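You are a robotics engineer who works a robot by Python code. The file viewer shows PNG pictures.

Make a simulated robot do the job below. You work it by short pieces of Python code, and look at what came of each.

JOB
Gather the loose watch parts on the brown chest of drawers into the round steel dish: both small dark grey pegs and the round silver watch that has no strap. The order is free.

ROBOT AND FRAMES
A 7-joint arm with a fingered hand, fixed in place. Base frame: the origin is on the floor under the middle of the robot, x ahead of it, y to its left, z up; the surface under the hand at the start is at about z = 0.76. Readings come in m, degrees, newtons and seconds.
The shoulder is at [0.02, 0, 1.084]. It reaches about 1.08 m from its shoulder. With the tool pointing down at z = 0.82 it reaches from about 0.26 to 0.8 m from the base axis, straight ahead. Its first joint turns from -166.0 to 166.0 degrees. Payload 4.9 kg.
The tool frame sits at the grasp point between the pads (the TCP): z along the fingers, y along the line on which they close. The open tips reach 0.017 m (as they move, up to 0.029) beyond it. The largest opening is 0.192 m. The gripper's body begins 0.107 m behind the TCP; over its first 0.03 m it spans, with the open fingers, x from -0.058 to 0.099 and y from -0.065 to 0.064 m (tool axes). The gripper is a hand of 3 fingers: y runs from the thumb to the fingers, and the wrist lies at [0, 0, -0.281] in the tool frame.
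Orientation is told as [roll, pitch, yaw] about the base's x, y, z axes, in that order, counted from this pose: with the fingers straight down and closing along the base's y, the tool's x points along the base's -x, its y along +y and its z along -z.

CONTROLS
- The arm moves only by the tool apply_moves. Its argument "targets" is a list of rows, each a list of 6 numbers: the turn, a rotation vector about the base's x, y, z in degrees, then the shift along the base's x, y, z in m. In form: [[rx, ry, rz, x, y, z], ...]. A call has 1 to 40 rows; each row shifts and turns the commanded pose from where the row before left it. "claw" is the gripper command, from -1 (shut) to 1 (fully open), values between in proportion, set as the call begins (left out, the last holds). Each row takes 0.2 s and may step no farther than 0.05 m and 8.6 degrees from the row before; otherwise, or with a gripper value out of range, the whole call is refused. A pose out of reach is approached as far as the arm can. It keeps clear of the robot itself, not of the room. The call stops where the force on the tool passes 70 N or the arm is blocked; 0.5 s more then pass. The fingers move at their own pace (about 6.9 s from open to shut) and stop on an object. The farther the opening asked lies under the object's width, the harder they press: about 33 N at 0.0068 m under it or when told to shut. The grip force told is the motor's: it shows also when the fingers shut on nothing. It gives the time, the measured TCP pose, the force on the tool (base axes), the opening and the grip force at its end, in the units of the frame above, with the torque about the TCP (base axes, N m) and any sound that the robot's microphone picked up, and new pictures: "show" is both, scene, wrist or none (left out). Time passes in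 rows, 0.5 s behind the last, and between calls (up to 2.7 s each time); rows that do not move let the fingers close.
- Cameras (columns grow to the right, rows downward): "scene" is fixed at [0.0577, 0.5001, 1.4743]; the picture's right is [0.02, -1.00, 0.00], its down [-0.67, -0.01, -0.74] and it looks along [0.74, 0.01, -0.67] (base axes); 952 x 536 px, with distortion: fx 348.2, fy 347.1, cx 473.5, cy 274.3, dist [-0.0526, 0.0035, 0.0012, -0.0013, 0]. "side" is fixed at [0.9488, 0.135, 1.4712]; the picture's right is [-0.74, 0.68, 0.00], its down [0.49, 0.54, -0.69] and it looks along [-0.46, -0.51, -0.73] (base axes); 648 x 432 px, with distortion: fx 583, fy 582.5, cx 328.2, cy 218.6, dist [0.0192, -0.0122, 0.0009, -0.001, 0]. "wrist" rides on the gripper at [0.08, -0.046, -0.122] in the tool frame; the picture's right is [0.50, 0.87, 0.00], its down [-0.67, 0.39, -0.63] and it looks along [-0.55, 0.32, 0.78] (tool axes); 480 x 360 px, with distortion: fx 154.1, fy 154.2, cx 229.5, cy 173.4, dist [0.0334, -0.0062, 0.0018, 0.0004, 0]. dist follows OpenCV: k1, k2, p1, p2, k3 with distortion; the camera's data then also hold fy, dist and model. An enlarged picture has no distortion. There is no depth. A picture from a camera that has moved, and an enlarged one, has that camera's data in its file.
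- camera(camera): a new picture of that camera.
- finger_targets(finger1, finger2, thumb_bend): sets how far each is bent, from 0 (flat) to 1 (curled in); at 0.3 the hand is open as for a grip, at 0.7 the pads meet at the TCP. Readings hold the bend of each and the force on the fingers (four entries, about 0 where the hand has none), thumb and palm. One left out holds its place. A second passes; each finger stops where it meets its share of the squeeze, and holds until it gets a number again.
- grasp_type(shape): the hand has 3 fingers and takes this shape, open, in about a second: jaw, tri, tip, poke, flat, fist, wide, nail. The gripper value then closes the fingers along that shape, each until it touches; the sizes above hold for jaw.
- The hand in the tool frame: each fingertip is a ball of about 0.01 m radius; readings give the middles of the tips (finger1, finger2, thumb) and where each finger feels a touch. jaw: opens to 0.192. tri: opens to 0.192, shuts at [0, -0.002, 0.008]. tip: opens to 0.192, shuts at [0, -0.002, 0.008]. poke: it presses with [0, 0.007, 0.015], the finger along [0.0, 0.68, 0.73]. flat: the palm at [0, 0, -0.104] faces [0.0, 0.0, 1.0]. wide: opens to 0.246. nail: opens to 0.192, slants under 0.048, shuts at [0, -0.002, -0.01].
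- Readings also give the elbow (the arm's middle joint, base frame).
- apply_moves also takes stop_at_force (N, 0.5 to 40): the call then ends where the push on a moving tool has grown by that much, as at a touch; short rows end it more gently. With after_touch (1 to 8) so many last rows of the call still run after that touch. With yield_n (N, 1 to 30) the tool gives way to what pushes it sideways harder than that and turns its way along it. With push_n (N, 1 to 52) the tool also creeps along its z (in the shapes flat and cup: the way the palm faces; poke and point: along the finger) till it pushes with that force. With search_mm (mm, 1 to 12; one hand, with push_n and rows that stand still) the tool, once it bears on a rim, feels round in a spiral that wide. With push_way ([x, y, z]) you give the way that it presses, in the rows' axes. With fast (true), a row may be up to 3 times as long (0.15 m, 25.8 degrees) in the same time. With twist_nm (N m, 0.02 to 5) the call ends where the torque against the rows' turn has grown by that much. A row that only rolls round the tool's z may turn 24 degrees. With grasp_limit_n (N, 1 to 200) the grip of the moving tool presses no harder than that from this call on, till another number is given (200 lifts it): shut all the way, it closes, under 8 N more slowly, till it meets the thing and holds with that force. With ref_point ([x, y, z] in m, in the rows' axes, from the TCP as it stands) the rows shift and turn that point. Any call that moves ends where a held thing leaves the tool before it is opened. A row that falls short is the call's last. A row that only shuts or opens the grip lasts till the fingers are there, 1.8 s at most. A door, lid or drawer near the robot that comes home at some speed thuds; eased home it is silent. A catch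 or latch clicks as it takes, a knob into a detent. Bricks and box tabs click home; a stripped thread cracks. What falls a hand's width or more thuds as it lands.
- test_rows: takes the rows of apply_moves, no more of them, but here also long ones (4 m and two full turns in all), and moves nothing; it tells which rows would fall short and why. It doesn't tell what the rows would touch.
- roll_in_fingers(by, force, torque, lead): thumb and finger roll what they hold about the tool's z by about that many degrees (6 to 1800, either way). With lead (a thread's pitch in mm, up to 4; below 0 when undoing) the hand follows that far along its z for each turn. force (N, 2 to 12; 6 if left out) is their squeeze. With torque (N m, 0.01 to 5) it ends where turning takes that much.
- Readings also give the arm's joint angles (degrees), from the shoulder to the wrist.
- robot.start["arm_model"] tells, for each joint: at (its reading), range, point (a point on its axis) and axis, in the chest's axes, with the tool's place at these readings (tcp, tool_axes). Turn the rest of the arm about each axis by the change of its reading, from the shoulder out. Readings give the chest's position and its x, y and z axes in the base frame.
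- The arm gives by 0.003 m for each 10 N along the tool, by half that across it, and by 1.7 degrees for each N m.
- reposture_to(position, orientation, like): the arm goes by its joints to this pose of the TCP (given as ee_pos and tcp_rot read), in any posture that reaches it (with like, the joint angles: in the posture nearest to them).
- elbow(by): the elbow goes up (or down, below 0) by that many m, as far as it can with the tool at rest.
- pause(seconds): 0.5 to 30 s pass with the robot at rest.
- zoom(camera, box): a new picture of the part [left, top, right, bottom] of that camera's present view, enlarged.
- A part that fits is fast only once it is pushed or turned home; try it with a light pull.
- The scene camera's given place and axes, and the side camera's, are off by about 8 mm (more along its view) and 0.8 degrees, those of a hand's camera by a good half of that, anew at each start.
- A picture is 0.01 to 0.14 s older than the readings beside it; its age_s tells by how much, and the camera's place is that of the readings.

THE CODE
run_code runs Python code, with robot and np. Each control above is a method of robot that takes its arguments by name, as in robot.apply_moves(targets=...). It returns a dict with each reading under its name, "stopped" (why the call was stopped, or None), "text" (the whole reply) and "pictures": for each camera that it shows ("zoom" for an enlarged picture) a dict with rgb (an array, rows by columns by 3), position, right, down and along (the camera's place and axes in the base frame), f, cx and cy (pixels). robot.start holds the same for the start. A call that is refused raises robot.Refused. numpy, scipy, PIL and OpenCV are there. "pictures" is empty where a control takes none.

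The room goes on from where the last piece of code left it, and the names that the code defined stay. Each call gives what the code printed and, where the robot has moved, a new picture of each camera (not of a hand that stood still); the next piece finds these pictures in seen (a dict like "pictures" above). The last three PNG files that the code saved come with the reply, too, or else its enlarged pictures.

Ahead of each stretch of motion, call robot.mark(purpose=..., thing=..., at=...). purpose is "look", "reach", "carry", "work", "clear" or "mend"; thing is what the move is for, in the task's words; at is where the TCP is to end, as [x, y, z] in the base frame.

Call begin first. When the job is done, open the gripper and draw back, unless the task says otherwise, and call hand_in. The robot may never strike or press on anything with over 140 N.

Request:
begin()

```text
The code runs in /workdir/runs/start0.
time_s: 0.0
ee_pos: [0.5385, -0.3329, 0.9945]
tcp_rot: [0.1, 0.0, 0.0]
ft_force: [-0.4, -0.1, -0.4]
wrist_torque: [-0.01, -0.01, 0.04]
width: 0.1917
grasp_force: 0.1
shape: jaw
bend: [0.3, 0.3, 0.3]
finger forces: [0.0, 0.0, 0.0, 0.0, 0.0, 0.0]
fingertips: [[0.0909, 0.0532, 0.0082], [-0.0908, 0.0531, 0.0081], [-0.0001, -0.106, 0.0074]]
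joint angles: [26.5, 23.2, 9.5, 77.0, 0.0, 70.2, -116.5]
elbow: [0.2009, -0.0904, 1.3849]
chest position: [0.0003, 0.0001, 1.0847]
chest axes: [[1.0, 0.0002, -0.0001], [-0.0002, 1.0, 0.0], [0.0001, 0.0, 1.0]]
at 0 s; pictures: scene, wrist, side
```

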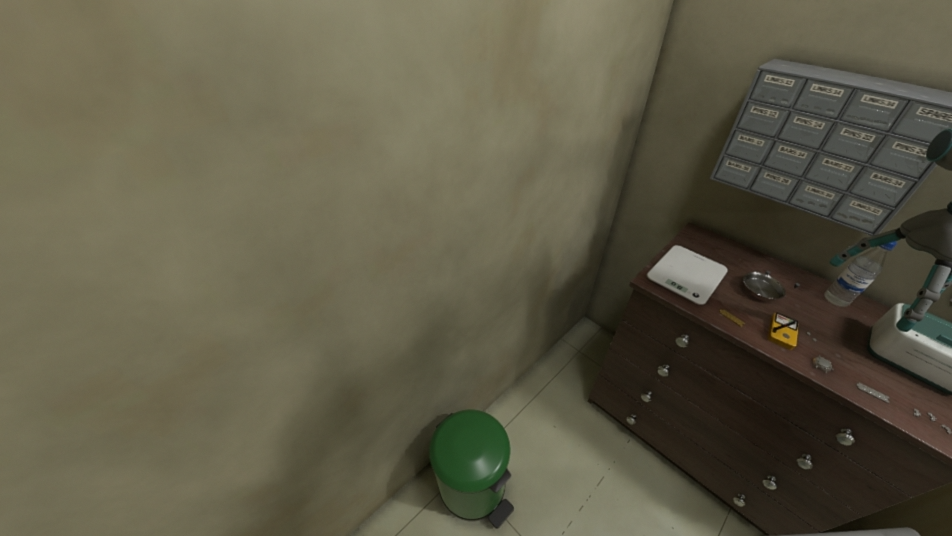

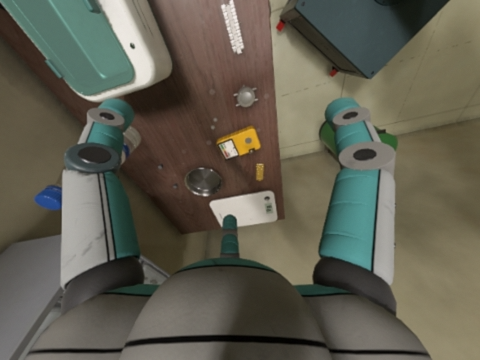

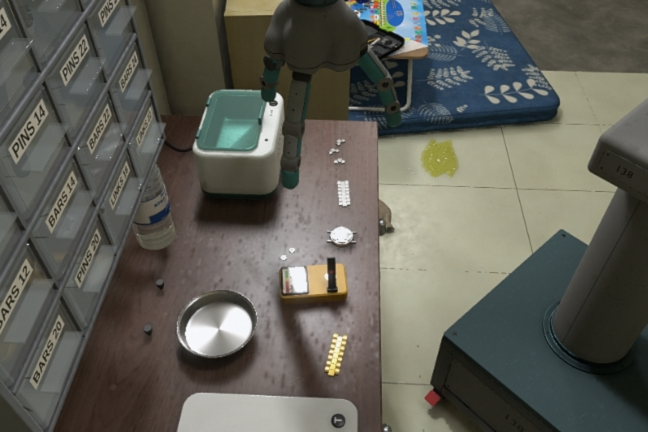

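```python
from PIL import Image
import json
print(robot.start.keys())
for k,v in robot.start['pictures'].items():
    print(k,{a:(b if a!='rgb' else b.shape) for a,b in v.items()})
print(robot.start['arm_model'])
z1=robot.zoom(camera='side',box=[120,240,280,370])
z2=robot.zoom(camera='side',box=[260,200,380,310])
z3=robot.zoom(camera='side',box=[290,120,390,220])
print({a:(b if a!='rgb' else b.shape) for a,b in z1['pictures']['zoom'].items()})
```

```text
dict_keys(['stopped', 'text', 'time_s', 'ee_pos', 'tcp_rot', 'ft_force', 'wrist_torque', 'width', 'grasp_force', 'shape', 'bend', 'finger forces', 'fingertips', 'joint angles', 'elbow', 'chest position', 'chest axes', 'pictures', 'arm_model'])
scene {'position': array([0.0577, 0.5001, 1.4743]), 'right': array([ 0.0201, -0.9998,  0.    ]), 'down': array([-0.6741, -0.0136, -0.7385]), 'along': array([ 0.7384,  0.0149, -0.6742]), 'f': 348.2, 'cx': 473.5, 'cy': 274.3, 'fy': 347.1, 'dist': array([-0.0526,  0.0035,  0.0012, -0.0013,  0.    ]), 'model': 'radial', 'age_s': 0.078, 'rgb': (536, 952, 3)}
wrist {'position': array([ 0.4572, -0.3808,  1.1183]), 'right': array([-5.015e-01,  8.652e-01,  7.000e-04]), 'down': array([0.6711, 0.3885, 0.6315]), 'along': array([ 0.5461,  0.3171, -0.7754]), 'f': 154.1, 'cx': 229.5, 'cy': 173.4, 'fy': 154.2, 'dist': array([ 0.0334, -0.0062,  0.0018,  0.0004,  0.    ]), 'model': 'radial', 'age_s': 0.041, 'rgb': (360, 480, 3)}
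side {'position': array([0.9488, 0.135 , 1.4712]), 'right': array([-0.7375,  0.6754,  0.    ]), 'down': array([ 0.4906,  0.5356, -0.6874]), 'along': array([-0.4642, -0.5069, -0.7263]), 'f': 583.0, 'cx': 328.2, 'cy': 218.6, 'fy': 582.5, 'dist': array([ 0.0192, -0.0122,  0.0009, -0.001 ,  0.    ]), 'model': 'radial', 'age_s': 0.091, 'rgb': (432, 648, 3)}
{'at': [26.47, 23.22, 9.54, 77.02, 0.0, 70.22, -116.48], 'range': [[-164.0, 164.0], [-84.0, 118.0], [-26.0, 95.0], [2.0, 147.0], [-164.0, 164.0], [-115.0, 115.0], [-172.0, 172.0]], 'point': [[0.0199, 0.0, -0.1732], [0.0199, 0.0, 0.0002], [0.0838, -0.0318, 0.1665], [0.2012, -0.0902, 0.2971], [0.3267, -0.1527, 0.2888], [0.5376, -0.334, 0.1919], [0.5376, -0.334, 0.1219]], 'axis': [[0.0001, 0.0, -1.0], [0.4457, 0.8952, 0.0], [0.4457, 0.8952, 0.0], [0.4457, 0.8952, 0.0], [0.8424, -0.4194, -0.3382], [0.4457, 0.8952, 0.0], [0.0001, -0.0001, -1.0]], 'slides': [False, False, False, False, False, False, False], 'tcp': [0.5377, -0.334, -0.0892], 'tool_axes': [[-1.0, -0.0002, -0.0001], [-0.0002, 1.0, -0.0001], [0.0001, -0.0001, -1.0]]}
{'position': array([0.9488, 0.135 , 1.4712]), 'right': array([-0.7375,  0.6754,  0.    ]), 'down': array([ 0.4906,  0.5356, -0.6874]), 'along': array([-0.4642, -0.5069, -0.7263]), 'f': 1956.9, 'cx': 752.8, 'cy': -71.5, 'age_s': 0.091, 'rgb': (436, 648, 3)}
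at 0 s; pictures: 002_zoom.png, 003_zoom.png, 004_zoom.png
```

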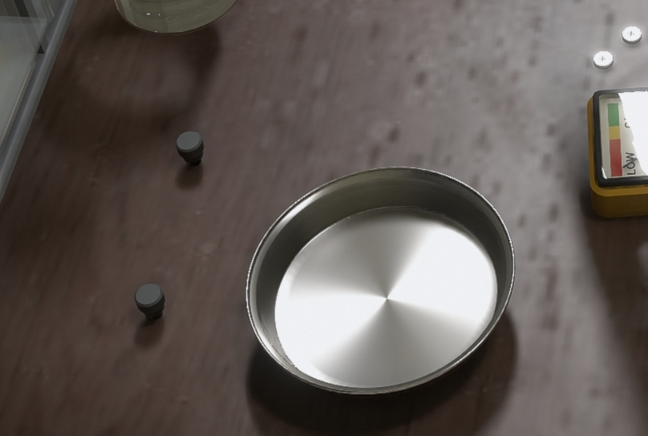

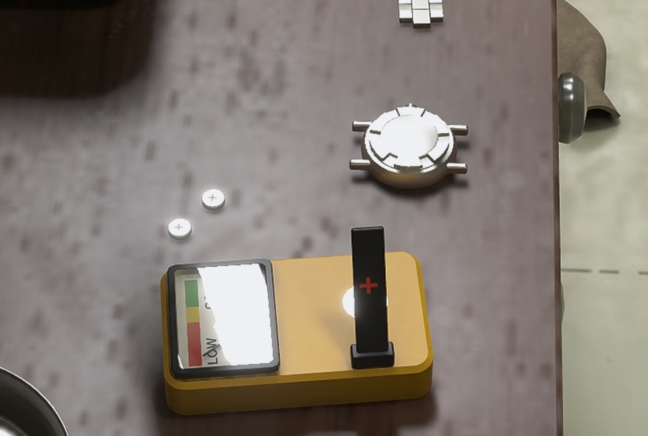

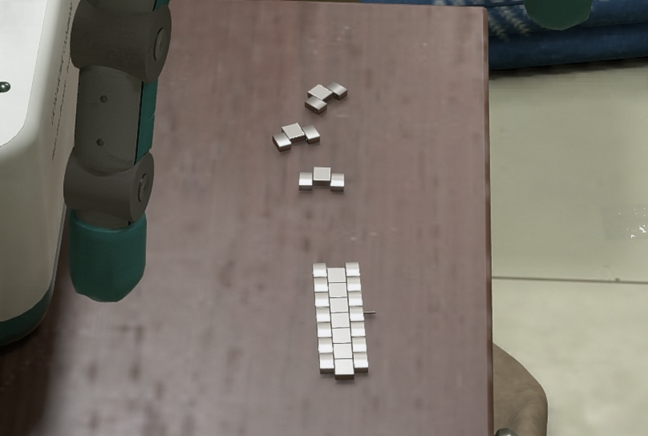

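```python
zs={}
def Z(name,cam,box):
    r=robot.zoom(camera=cam,box=box); p=r['pictures']['zoom']; zs[name]=p
    Image.fromarray(p['rgb']).save(name+'.png'); print(name,p['rgb'].shape,p['f'],p['cx'],p['cy']); return p
Z('s_pegs','side',[110,270,206,342])
Z('c_dish','scene',[730,250,860,340])
Z('w_dish','wrist',[140,140,240,215])
```

```text
s_pegs (436, 648, 3) 3534.3 1352.1 -310.5
c_dish (537, 952, 3) 1920.4 -1406.5 148.1
w_dish (358, 480, 3) 738.4 427.0 159.7
at 0 s; pictures: s_pegs.png, c_dish.png, w_dish.png
```

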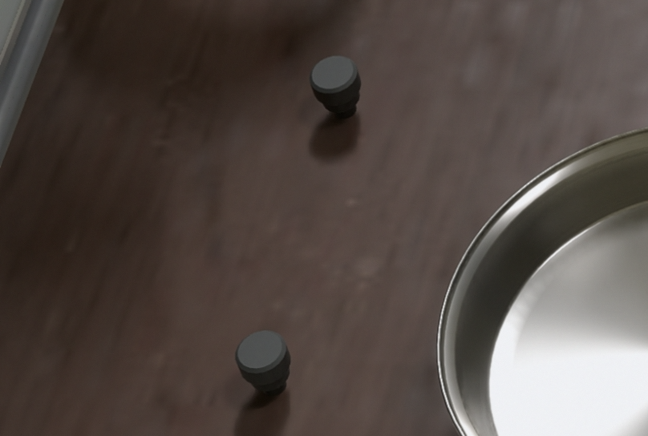

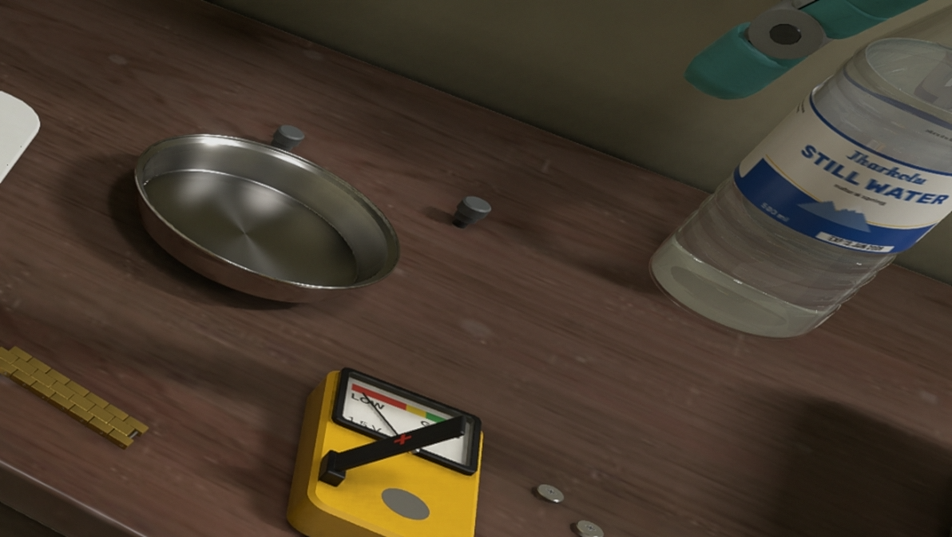

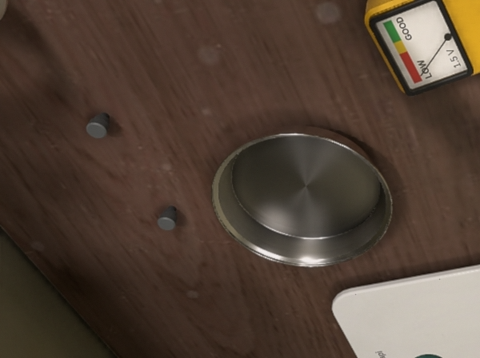

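```python
Z('c_watch','scene',[770,310,900,400])
Z('w_watch','wrist',[200,75,280,135])
Z('s_watch','side',[270,205,378,277])
```

```text
c_watch (537, 952, 3) 1847.0 -1596.3 -196.4
w_watch (358, 480, 3) 927.7 177.3 587.5
s_watch (436, 648, 3) 3498.4 349.0 83.7
at 0 s; pictures: c_watch.png, w_watch.png, s_watch.png
```

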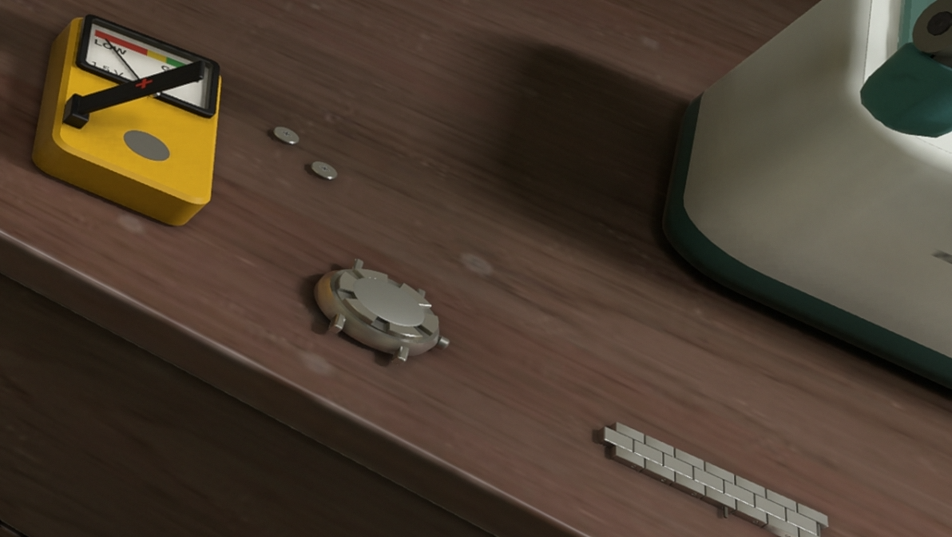

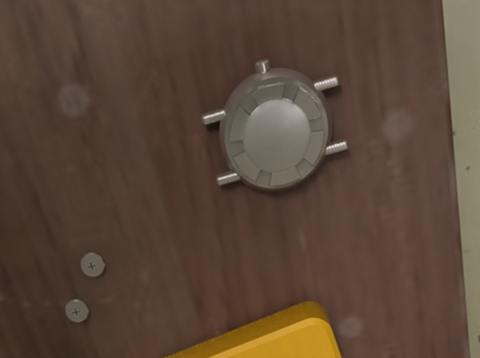

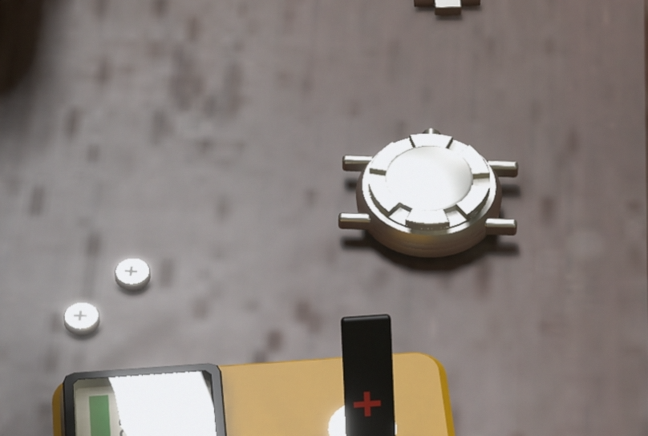

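```python
import cv2
def ray(p,u,v):
    if 'dist' in p:
        K=np.array([[p['f'],0,p['cx']],[0,p['fy'],p['cy']],[0,0,1]])
        x,y=cv2.undistortPoints(np.array([[[u,v]]],float),K,np.array(p['dist']))[0,0]
    else: x,y=(u-p['cx'])/p['f'],(v-p['cy'])/p['f']
    d=p['along']+x*p['right']+y*p['down']
    return np.array(p['position']),d/np.linalg.norm(d)
def tri(*obs):
    A=np.zeros((3,3));b=np.zeros(3);R=[]
    for p,u,v in obs:
        if isinstance(p,str): p=zs[p]
        o,d=ray(p,u,v);M=np.eye(3)-np.outer(d,d);A+=M;b+=M@o;R.append((o,M))
    X=np.linalg.solve(A,b)
    return X.round(4),[round(float(np.linalg.norm(M@(X-o))),4) for o,M in R]
def onz(p,u,v,z):
    if isinstance(p,str): p=zs[p]
    o,d=ray(p,u,v);return (o+d*(z-o[2])/d[2]).round(4)
def proj(p,X):
    if isinstance(p,str): p=zs[p]
    d=np.array(X)-p['position'];c=np.array([d@p['right'],d@p['down'],d@p['along']])
    if 'dist' in p:
        K=np.array([[p['f'],0,p['cx']],[0,p['fy'],p['cy']],[0,0,1]])
        return cv2.projectPoints(c[None],np.zeros(3),np.zeros(3),K,np.array(p['dist']))[0][0,0]
    return np.array([p['cx']+p['f']*c[0]/c[2],p['cy']+p['f']*c[1]/c[2]])
OBS={
'pegA':[('s_pegs',334,73),('c_dish',476,204),('w_dish',96,129)],
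'pegB':[('s_pegs',262,349),('c_dish',291,132),('w_dish',166,222)],
'dishc':[('s_dish',388,298),('c_dish',246,233),('w_dish',307,186)],
'watch':[('s_watch',429,177),('c_watch',392,301),('w_watch',277,134)],
'cell1':[('s_watch',131,271),('c_watch',324,169),('w_watch',92,265)],
'cell2':[('s_watch',80,315),('c_watch',286,134),('w_watch',76,311)],
}
zs['s_dish']=z1['pictures']['zoom']
for k,o in OBS.items():
    print(k,tri(*o),[onz(*a,0.76) for a in o])
```

```text
pegA (array([ 0.7714, -0.4213,  0.7913]), [0.0109, 0.0156, 0.0094]) [array([ 0.7725, -0.4363,  0.76  ]), array([ 0.8159, -0.4913,  0.76  ]), array([ 0.7892, -0.4196,  0.76  ])]
pegB (array([ 0.8251, -0.3646,  0.7901]), [0.0104, 0.0153, 0.0101]) [array([ 0.828 , -0.3771,  0.76  ]), array([ 0.8723, -0.4288,  0.76  ]), array([ 0.8441, -0.3589,  0.76  ])]
dishc (array([ 0.7531, -0.2994,  0.7878]), [0.0113, 0.0142, 0.0083]) [array([ 0.7543, -0.3067,  0.76  ]), array([ 0.7912, -0.3548,  0.76  ]), array([ 0.7672, -0.2902,  0.76  ])]
watch (array([ 0.5092, -0.3153,  0.7896]), [0.0131, 0.0132, 0.0025]) [array([ 0.5018, -0.3207,  0.76  ]), array([ 0.531 , -0.3713,  0.76  ]), array([ 0.5115, -0.308 ,  0.76  ])]
cell1 (array([ 0.5832, -0.3482,  0.7804]), [0.0125, 0.0133, 0.0045]) [array([ 0.5835, -0.3499,  0.76  ]), array([ 0.6028, -0.3944,  0.76  ]), array([ 0.5864, -0.3439,  0.76  ])]
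cell2 (array([ 0.6025, -0.3456,  0.7803]), [0.0123, 0.0132, 0.005]) [array([ 0.6032, -0.3474,  0.76  ]), array([ 0.6232, -0.3915,  0.76  ]), array([ 0.6062, -0.3411,  0.76  ])]
at 0 s; pictures: none, as the robot has not moved
```

```python
Z('c_cab','scene',[680,40,952,330])
Z('s_hand','side',[230,0,430,200])
Z('s_cab','side',[0,60,260,300])
```

```text
c_cab (537, 952, 3) 556.5 31.4 438.0
s_hand (436, 648, 3) 1272.3 319.8 476.8
s_cab (436, 648, 3) 1059.8 595.8 288.2
at 0 s; pictures: c_cab.png, s_hand.png, s_cab.png
```

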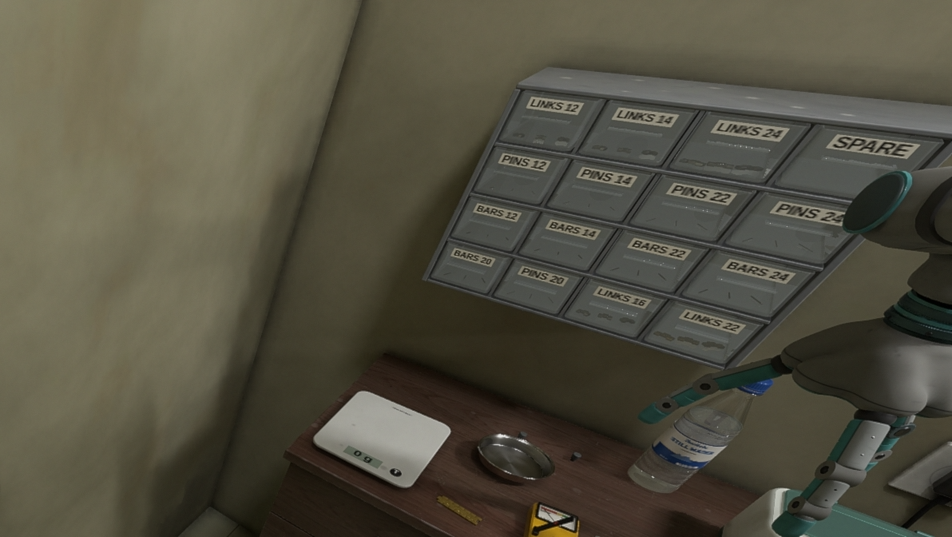

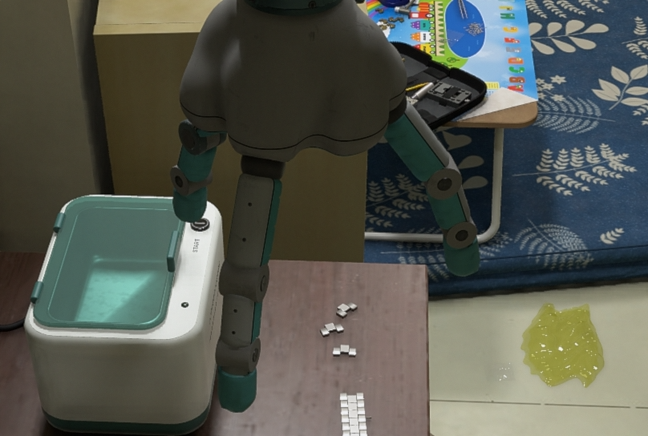

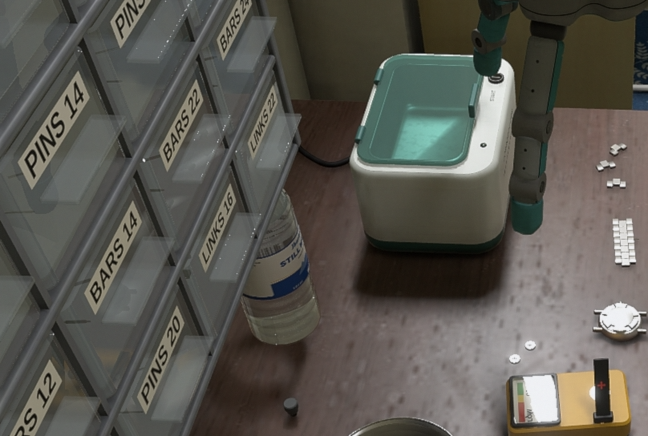

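```python
from scipy.spatial.transform import Rotation as Rot
from PIL import ImageDraw
R0=np.diag([-1.,1,-1])
def Rtool(rpy): return Rot.from_euler('xyz',rpy,degrees=True).as_matrix()@R0
def tips(r): return np.array(r['ee_pos'])+np.array(r['fingertips'])@Rtool(r['tcp_rot']).T
def over(name,pts,rad=0.01,out=None,p=None,scale=1):
    p=p or zs[name]; im=Image.fromarray(p['rgb']); 
    if scale!=1: im=im.resize((im.width*scale,im.height*scale),Image.LANCZOS)
    d=ImageDraw.Draw(im)
    for X in pts:
        u,v=(proj(p,X)+0.5)*scale-0.5; r=scale*p['f']*rad/((np.array(X)-p['position'])@p['along'])
        d.ellipse([u-r,v-r,u+r,v+r],outline='red'); d.point([u,v],fill='red')
    im.save(out or name+'_o.png')
st=robot.start
print(tips(st))
Z('c_hand','scene',[810,210,952,350])
zs['w0']=st['pictures']['wrist']
over('s_hand',tips(st),scale=2);over('c_hand',tips(st));over('w0',tips(st),scale=2)
```

```text
[[ 0.4476     -0.27968577  0.98639286]
 [ 0.6293     -0.27978594  0.98649269]
 [ 0.5386     -0.43888692  0.98691501]]
c_hand (537, 952, 3) 1181.3 -1002.1 250.4
at 0 s; pictures: s_hand_o.png, c_hand_o.png, w0_o.png
```

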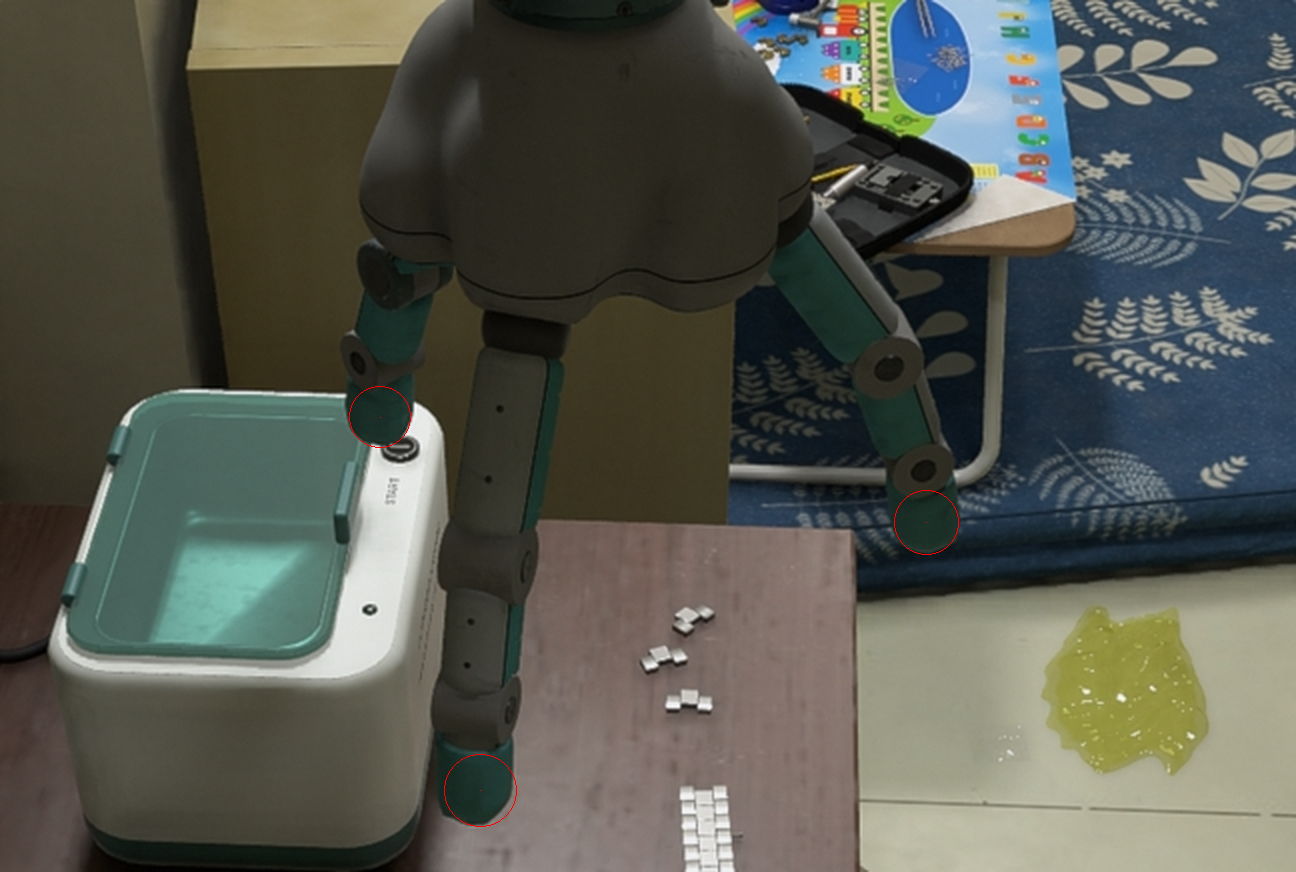

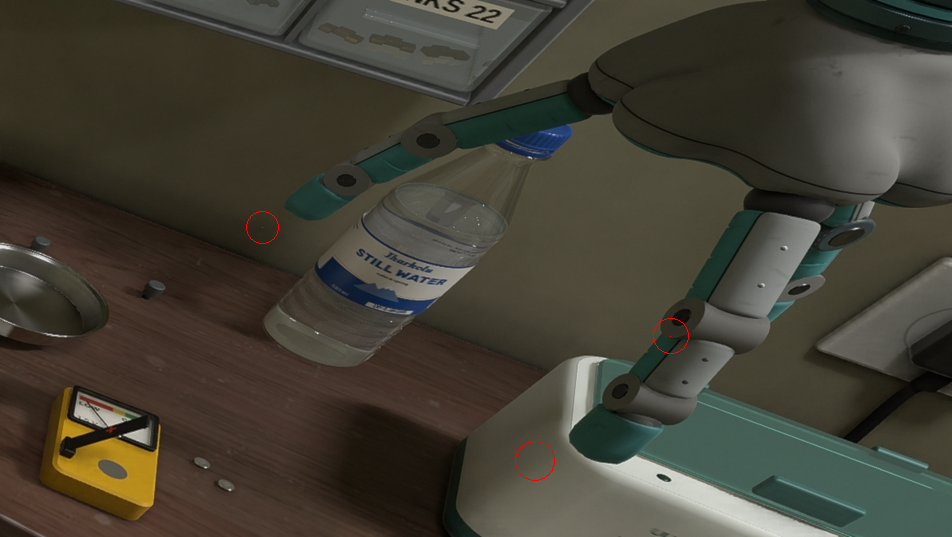

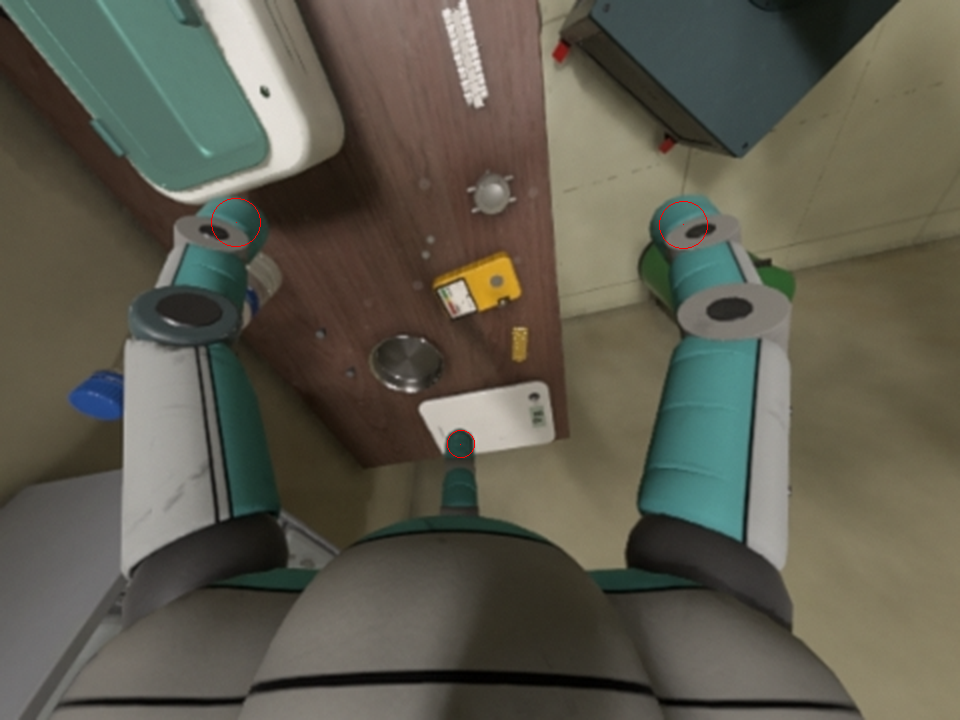

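```python
from scipy.optimize import least_squares
OBS.update({
'L22':[('c_cab',712,323),('s_cab',262,121)],
'L16':[('c_cab',622,297),('s_cab',216,228)],
'P20':[('c_cab',543,275),('s_cab',161,359)],
'B22':[('c_cab',658,249),('s_cab',181,125)],
'B14':[('c_cab',572,230),('s_cab',114,258)],
'P14':[('c_cab',607,176),('s_cab',55,130)],
'cabLR':[('c_cab',729,367),('s_cab',298,141)],
})
T=tips(st)
KN=[('s_hand',926/2,521/2,T[0],2),('s_hand',477/2,790/2,T[1],2),('s_hand',379/2,413/2,T[2],2),
    ('c_hand',596,438,T[0],5),('c_hand',305,204,T[1],4),
    ('w0',682/2,225/2,T[0],2),('w0',460/2,443/2,T[1],1),('w0',237/2,225/2,T[2],2)]
WP={}  # wrist pictures -> tool pose
for n in ['w0','w_dish','w_watch']: WP[n]=(np.array(st['ee_pos']),Rtool(st['tcp_rot']))
def corr(name,x):
    p=dict(zs[name]); k={'c':0,'s':1,'w':2}[name[0]]
    t=x[6*k:6*k+3]; r=x[6*k+3:6*k+6]
    C=np.stack([p['right'],p['down'],p['along']],1)
    p['position']=p['position']+C@t; C2=C@Rot.from_rotvec(r).as_matrix()
    p['right'],p['down'],p['along']=C2.T
    return p
def BA(extra=None,verbose=True):
    global CX,PT
    keys=list(OBS)
    x0=np.concatenate([np.zeros(18)]+[tri(*[o[:3] for o in OBS[k]])[0] for k in keys])
    def res(x):
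        P={n:corr(n,x) for n in zs if n[0] in 'csw'}
        out=[]
        for i,k in enumerate(keys):
            X=x[18+3*i:21+3*i]
            for o in OBS[k]:
                n,u,v=o[:3]; s=o[3] if len(o)>3 else 1.5
                out+=list((proj(P[n],X)-[u,v])/s)
        for n,u,v,X,s in KN: out+=list((proj(P[n],X)-[u,v])/s)
        for k,f in enumerate([1,1,0.55]):
            out+=list(x[6*k:6*k+3]/(f*np.array([.007,.007,.012])))+list(x[6*k+3:6*k+6]/(f*np.radians(.8)))
        if extra: out+=extra({k:x[18+3*i:21+3*i] for i,k in enumerate(keys)})
        return np.array(out)
    s=least_squares(res,x0,x_scale=0.01)
    CX=s.x[:18]; PT={k:s.x[18+3*i:21+3*i] for i,k in enumerate(keys)}
    cov=np.linalg.inv(s.jac.T@s.jac); sd=np.sqrt(np.diag(cov))
    print('cost',s.cost,len(s.fun),len(s.x))
    for k in range(3): print((CX[6*k:6*k+3]*1000).round(1),np.degrees(CX[6*k+3:6*k+6]).round(2))
    if verbose:
      for i,k in enumerate(keys): print(k,PT[k].round(4),(sd[18+3*i:21+3*i]*1000).round(1),[ (proj(corr(o[0],CX),PT[k])-o[1:3]).round(1).tolist() for o in OBS[k]])
BA()
def C(n): return corr(n,CX)
```

```text
cost 6.309231303894835 98 57
[-0.7  2.5  6.8] [-0.1  -0.76  0.77]
[ 1.3 -2.3  4.1] [-0.13 -0.   -0.49]
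[ 1.  -0.3 -1.5] [-0.01 -0.3   0.05]
pegA [ 0.7749 -0.42    0.7759] [1.9 1.8 2.2] [[-0.0, 0.1], [0.2, -0.1], [0.1, -0.0]]
pegB [ 0.8284 -0.362   0.7761] [2.1 1.8 2.3] [[0.1, 0.2], [0.4, 0.5], [-0.4, 0.7]]
dishc [ 0.7556 -0.2957  0.7743] [1.7 1.5 2. ] [[0.2, -0.5], [-0.7, -0.0], [-0.6, -0.0]]
watch [ 0.5089 -0.3116  0.7741] [1.1 1.2 1.9] [[-0.2, -1.0], [-1.1, 0.6], [-0.1, 0.1]]
cell1 [ 0.5844 -0.3455  0.7645] [1.2 1.3 2. ] [[0.1, 0.4], [0.3, -0.6], [0.2, -0.4]]
cell2 [ 0.6039 -0.3427  0.7646] [1.3 1.3 1.9] [[-0.0, 0.5], [0.6, -0.6], [0.3, -0.4]]
L22 [ 0.7416 -0.4002  1.0569] [1.6 2.6 2.2] [[0.6, -0.6], [0.1, 0.6]]
L16 [ 0.8106 -0.3309  1.0579] [1.8 2.8 2.5] [[-0.3, 0.2], [-0.0, -0.2]]
P20 [ 0.8779 -0.2614  1.0595] [2.  2.9 2.9] [[-0.4, 0.2], [-0.0, -0.2]]
B22 [ 0.8104 -0.3299  1.1307] [1.9 2.9 2.4] [[0.4, -0.3], [0.1, 0.3]]
B14 [ 0.878  -0.2622  1.13  ] [2.1 3.1 2.8] [[0.4, -0.2], [0.0, 0.2]]
P14 [ 0.878  -0.2618  1.2032] [2.2 3.3 2.7] [[-0.7, 0.6], [-0.1, -0.4]]
cabLR [ 0.7083 -0.4322  1.0054] [1.6 2.6 2.3] [[-1.2, 1.0], [-0.2, -1.1]]
at 0 s; pictures: none, as the robot has not moved
```

```python
def ZZ(name,cam,box,scale=2):
    p=Z(name,cam,box); im=Image.fromarray(p['rgb']); im.resize((im.width*scale,im.height*scale),Image.LANCZOS).save(name+'.png'); return p
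ZZ('s_dish2','side',[160,285,274,361])
ZZ('c_dish2','scene',[738,262,808,308],1)
ZZ('c_pegA','scene',[786,277,808,293],1)
```

```text
s_dish2 (436, 648, 3) 3323.6 955.9 -376.1
c_dish2 (537, 952, 3) 3829.3 -2976.0 148.7
c_pegA (537, 952, 3) 4604.3 -4032.4 124.5
at 0 s; pictures: s_dish2.png, c_dish2.png, c_pegA.png
```

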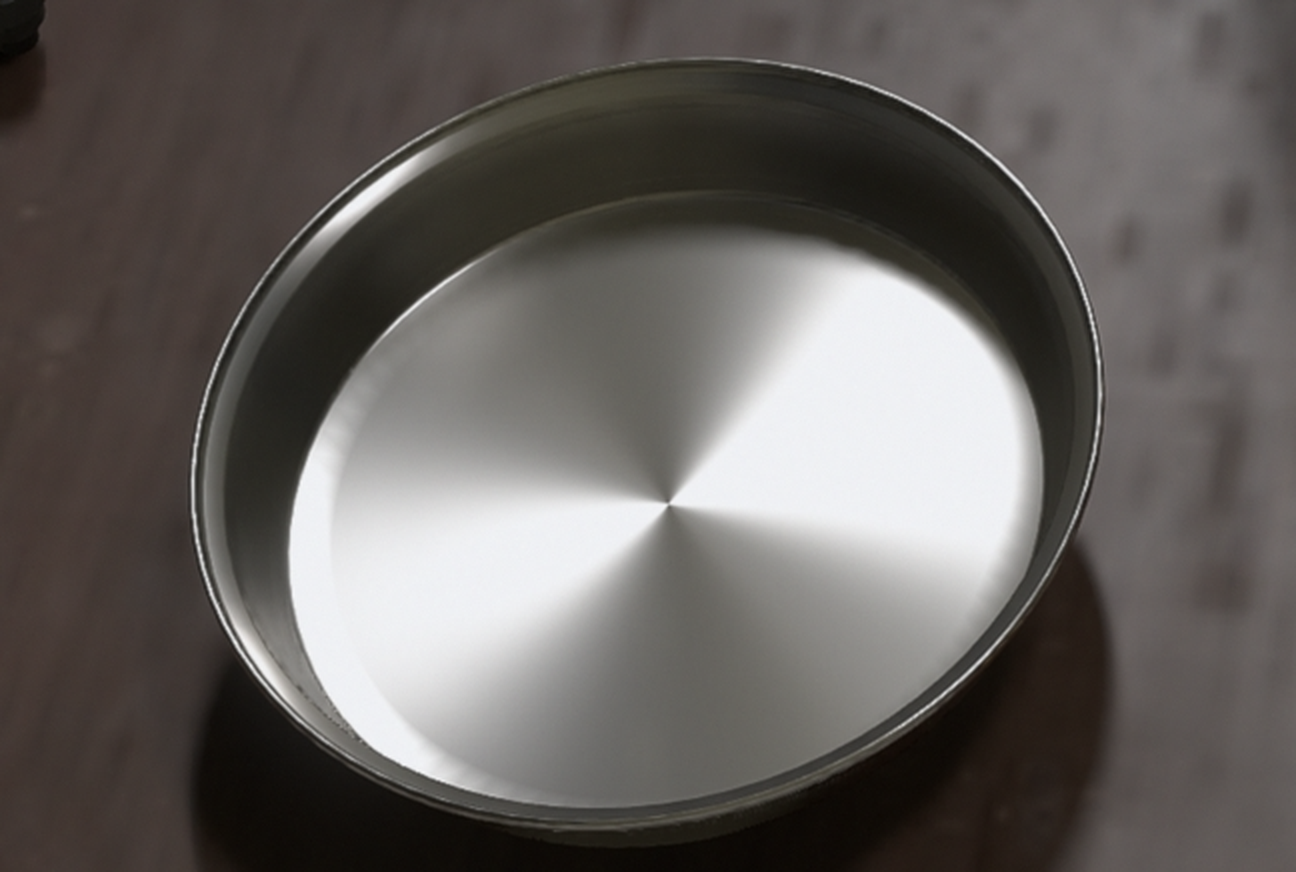

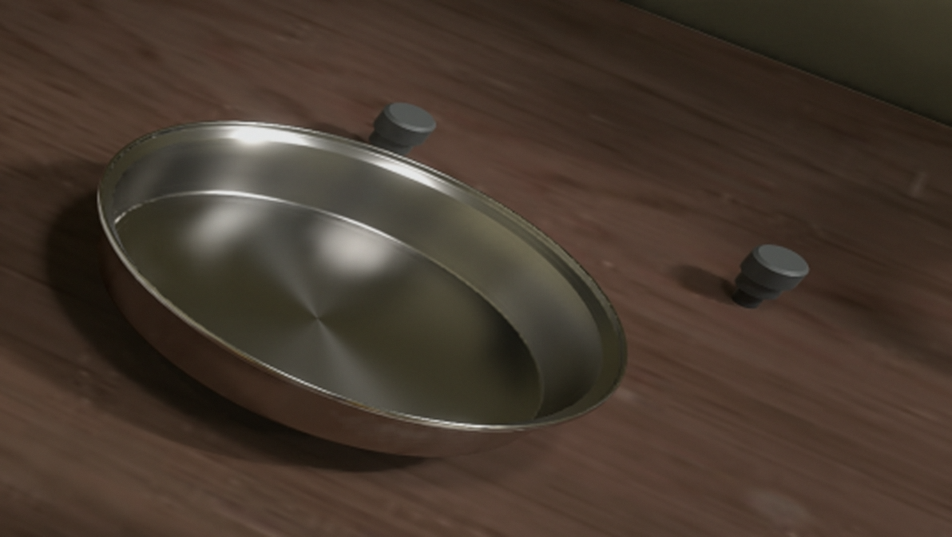

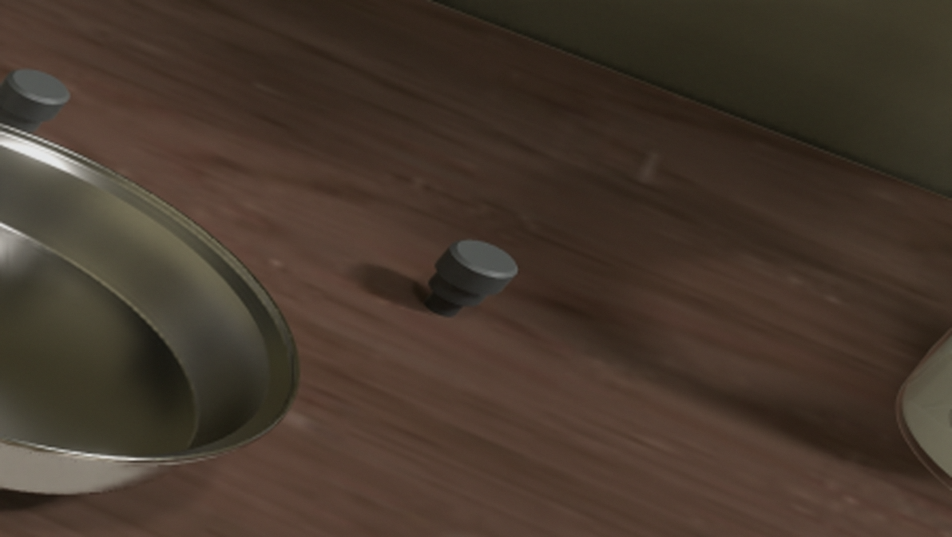

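```python
def fitcirc(obs,x0,fixz=None):
    def res(x):
        z=x[2] if fixz is None else fixz
        out=[]
        for n,pts in obs:
            p=C(n)
            for u,v in pts:
                o,d=ray(p,u,v);X=o+d*(z-o[2])/d[2]; out.append(np.hypot(*(X[:2]-x[:2]))-x[3])
        return out
    s=least_squares(res,x0,x_scale=.01); return s.x.round(4),np.abs(s.fun).max().round(4)
h=lambda L:[(u/2,v/2) for u,v in L]
rim=fitcirc([('s_dish2',h([(710,57),(1105,390),(189,495),(600,829),(380,162),(1000,160),(950,695),(300,730)])),('c_dish2',[(97,195),(225,120),(627,352),(490,431),(430,169),(250,362)])],[.755,-.295,.79,.055])
flo=fitcirc([('s_dish2',h([(720,190),(1043,470),(289,560),(460,270),(365,742)])),('c_dish2',[(215,190),(116,220),(400,241),(543,390)])],[.755,-.295,.775,.05])
print(rim,flo)
def circ(c,r,z,n=60): 
    t=np.linspace(0,2*np.pi,n); return np.stack([c[0]+r*np.cos(t),c[1]+r*np.sin(t),z+0*t],1)
def overl(name,lines,scale=1,out=None,crop=None,gamma=1):
    p=C(name); im=Image.fromarray((255*(p['rgb']/255.)**gamma).astype(np.uint8)); im=im.resize((im.width*scale,im.height*scale),Image.LANCZOS); d=ImageDraw.Draw(im)
    for L in lines: d.line([tuple((proj(p,X)+.5)*scale-.5) for X in L],fill='red')
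    if crop: im=im.crop([c*scale for c in crop])
    im.save(out or name+'_o.png')
A=PT['pegA'];B=PT['pegB']
def pegl(A): return [circ(A,.0055,A[2]),circ(A,.0063,A[2]-.006),circ(A,.005,A[2]-.010),circ(A,.003,A[2]-.016)]
overl('c_pegA',pegl(A),6,crop=[400,220,540,330],gamma=.6)
overl('s_pegs',pegl(A)+pegl(B),6,crop=[280,40,400,140],gamma=.6)
# bottle base
print(fitcirc([('c_dish',[(651,268),(680,303),(740,331),(790,336),(825,322)]),('s_dish',[(117,10),(140,28),(175,33),(210,24),(232,5)])],[.72,-.49,.765,.03]))
print('cap',tri((C('c_hand'),545,128),(C('w0'),46,200)))
for n,u,v in [('w_watch',203,120),('w_watch',339,80),('w_watch',218,182),('w_watch',347,145),('w_watch',262,61),('s_watch',343,162),('s_watch',518,168),('s_watch',339,220),('s_watch',516,227)]:
    print(n,onz(C(n),u,v,.768))
```

```text
(array([ 0.7561, -0.2962,  0.7908,  0.0546]), np.float64(0.0005)) (array([ 0.7562, -0.296 ,  0.7745,  0.0458]), np.float64(0.0005))
(array([ 0.7256, -0.5142,  0.7663,  0.0325]), np.float64(0.0018))
cap (array([ 0.7235, -0.5158,  0.9736]), [0.0006, 0.0006])
w_watch [ 0.5189 -0.3351  0.768 ]
w_watch [ 0.4854 -0.3016  0.768 ]
w_watch [ 0.5337 -0.32    0.768 ]
w_watch [ 0.5005 -0.2871  0.768 ]
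w_watch [ 0.4936 -0.3273  0.768 ]
s_watch [ 0.5189 -0.3347  0.768 ]
s_watch [ 0.4852 -0.3016  0.768 ]
s_watch [ 0.5336 -0.32    0.768 ]
s_watch [ 0.5003 -0.2868  0.768 ]
at 0 s; pictures: c_pegA_o.png, s_pegs_o.png
```

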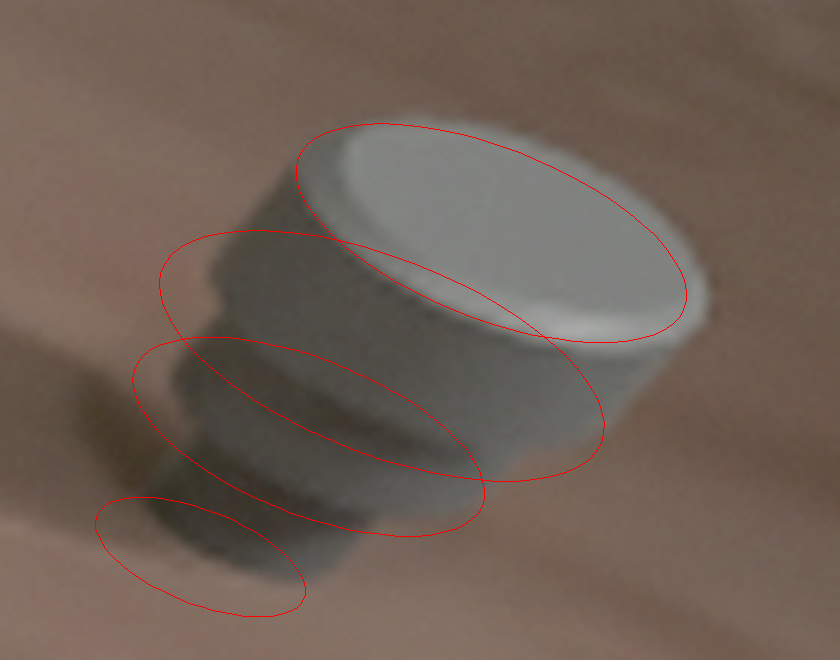

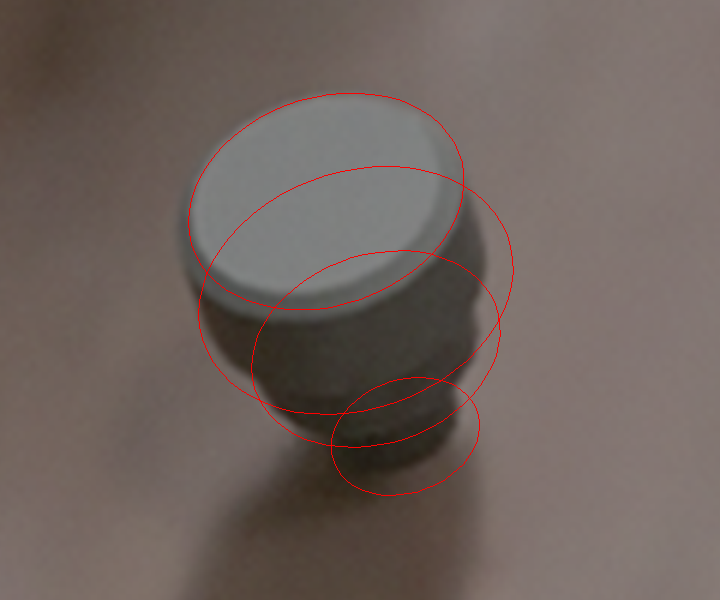

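```python
av=np.array([0.701,0.713,0]);av/=np.linalg.norm(av);nv=np.array([av[1],-av[0],0]);zv=np.array([0,0,1.])
def an(X): X=np.array(X);return np.array([X@av,X@nv,X[2]]).round(4)
def xyz(a,n,z): return a*av+n*nv+z*zv
for k in PT: print(k,an(PT[k]))
t=tri((C('s_watch'),366,317),(C('c_watch'),202,70));print('tester arm tip',t,an(t[0]))
print('tester corners',[an(onz(C('s_watch'),u,v,.78)) for u,v in [(430,353),(70,375)]])
Z('c_wrist','scene',[880,110,952,270])
W=np.array([0.5385,-0.3334,1.2758]);ax=np.array([0.4457,0.8952,0]);e1=np.cross(ax,zv)
tt=np.linspace(0,2*np.pi,40)[:,None]
overl('c_wrist',[W+ax*.05+.035*(np.cos(tt)*e1+np.sin(tt)*zv),circ(W,.04,.9945+.175),circ(W,.075,.9945+.11),np.array([W-ax*.1,W+ax*.1])],2)
Z('s_cab2','side',[60,60,200,260])
L=[np.array([xyz(.19,n,z),xyz(.45,n,z)]) for n,z in [(.809,1.0054),(.797,1.035)]]
overl('s_cab2',L,2)
Z('c_cab2','scene',[780,160,900,240]);overl('c_cab2',L,1)
```

```text
pegA [0.2438 0.847  0.7759]
pegB [0.3227 0.8445 0.7761]
dishc [0.3188 0.7461 0.7743]
watch [0.1346 0.5814 0.7741]
cell1 [0.1633 0.6589 0.7645]
cell2 [0.179  0.6709 0.7646]
L22 [0.2345 0.8094 1.0569]
L16 [0.3324 0.81   1.0579]
P20 [0.4291 0.8092 1.0595]
B22 [0.3329 0.8091 1.1307]
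B14 [0.4286 0.8099 1.13  ]
P14 [0.4289 0.8097 1.2032]
cabLR [0.1884 0.8081 1.0054]
tester arm tip (array([ 0.5864, -0.252 ,  0.8311]), [0.0004, 0.0004]) [0.2314 0.5948 0.8311]
tester corners [array([0.1998, 0.5795, 0.78  ]), array([0.2111, 0.6697, 0.78  ])]
c_wrist (537, 952, 3) 1015.1 -727.2 552.4
s_cab2 (436, 648, 3) 1272.8 715.5 345.9
c_cab2 (537, 952, 3) 2050.7 -1860.7 751.2
at 0 s; pictures: s_cab2_o.png, c_cab2.png, c_cab2_o.png
```

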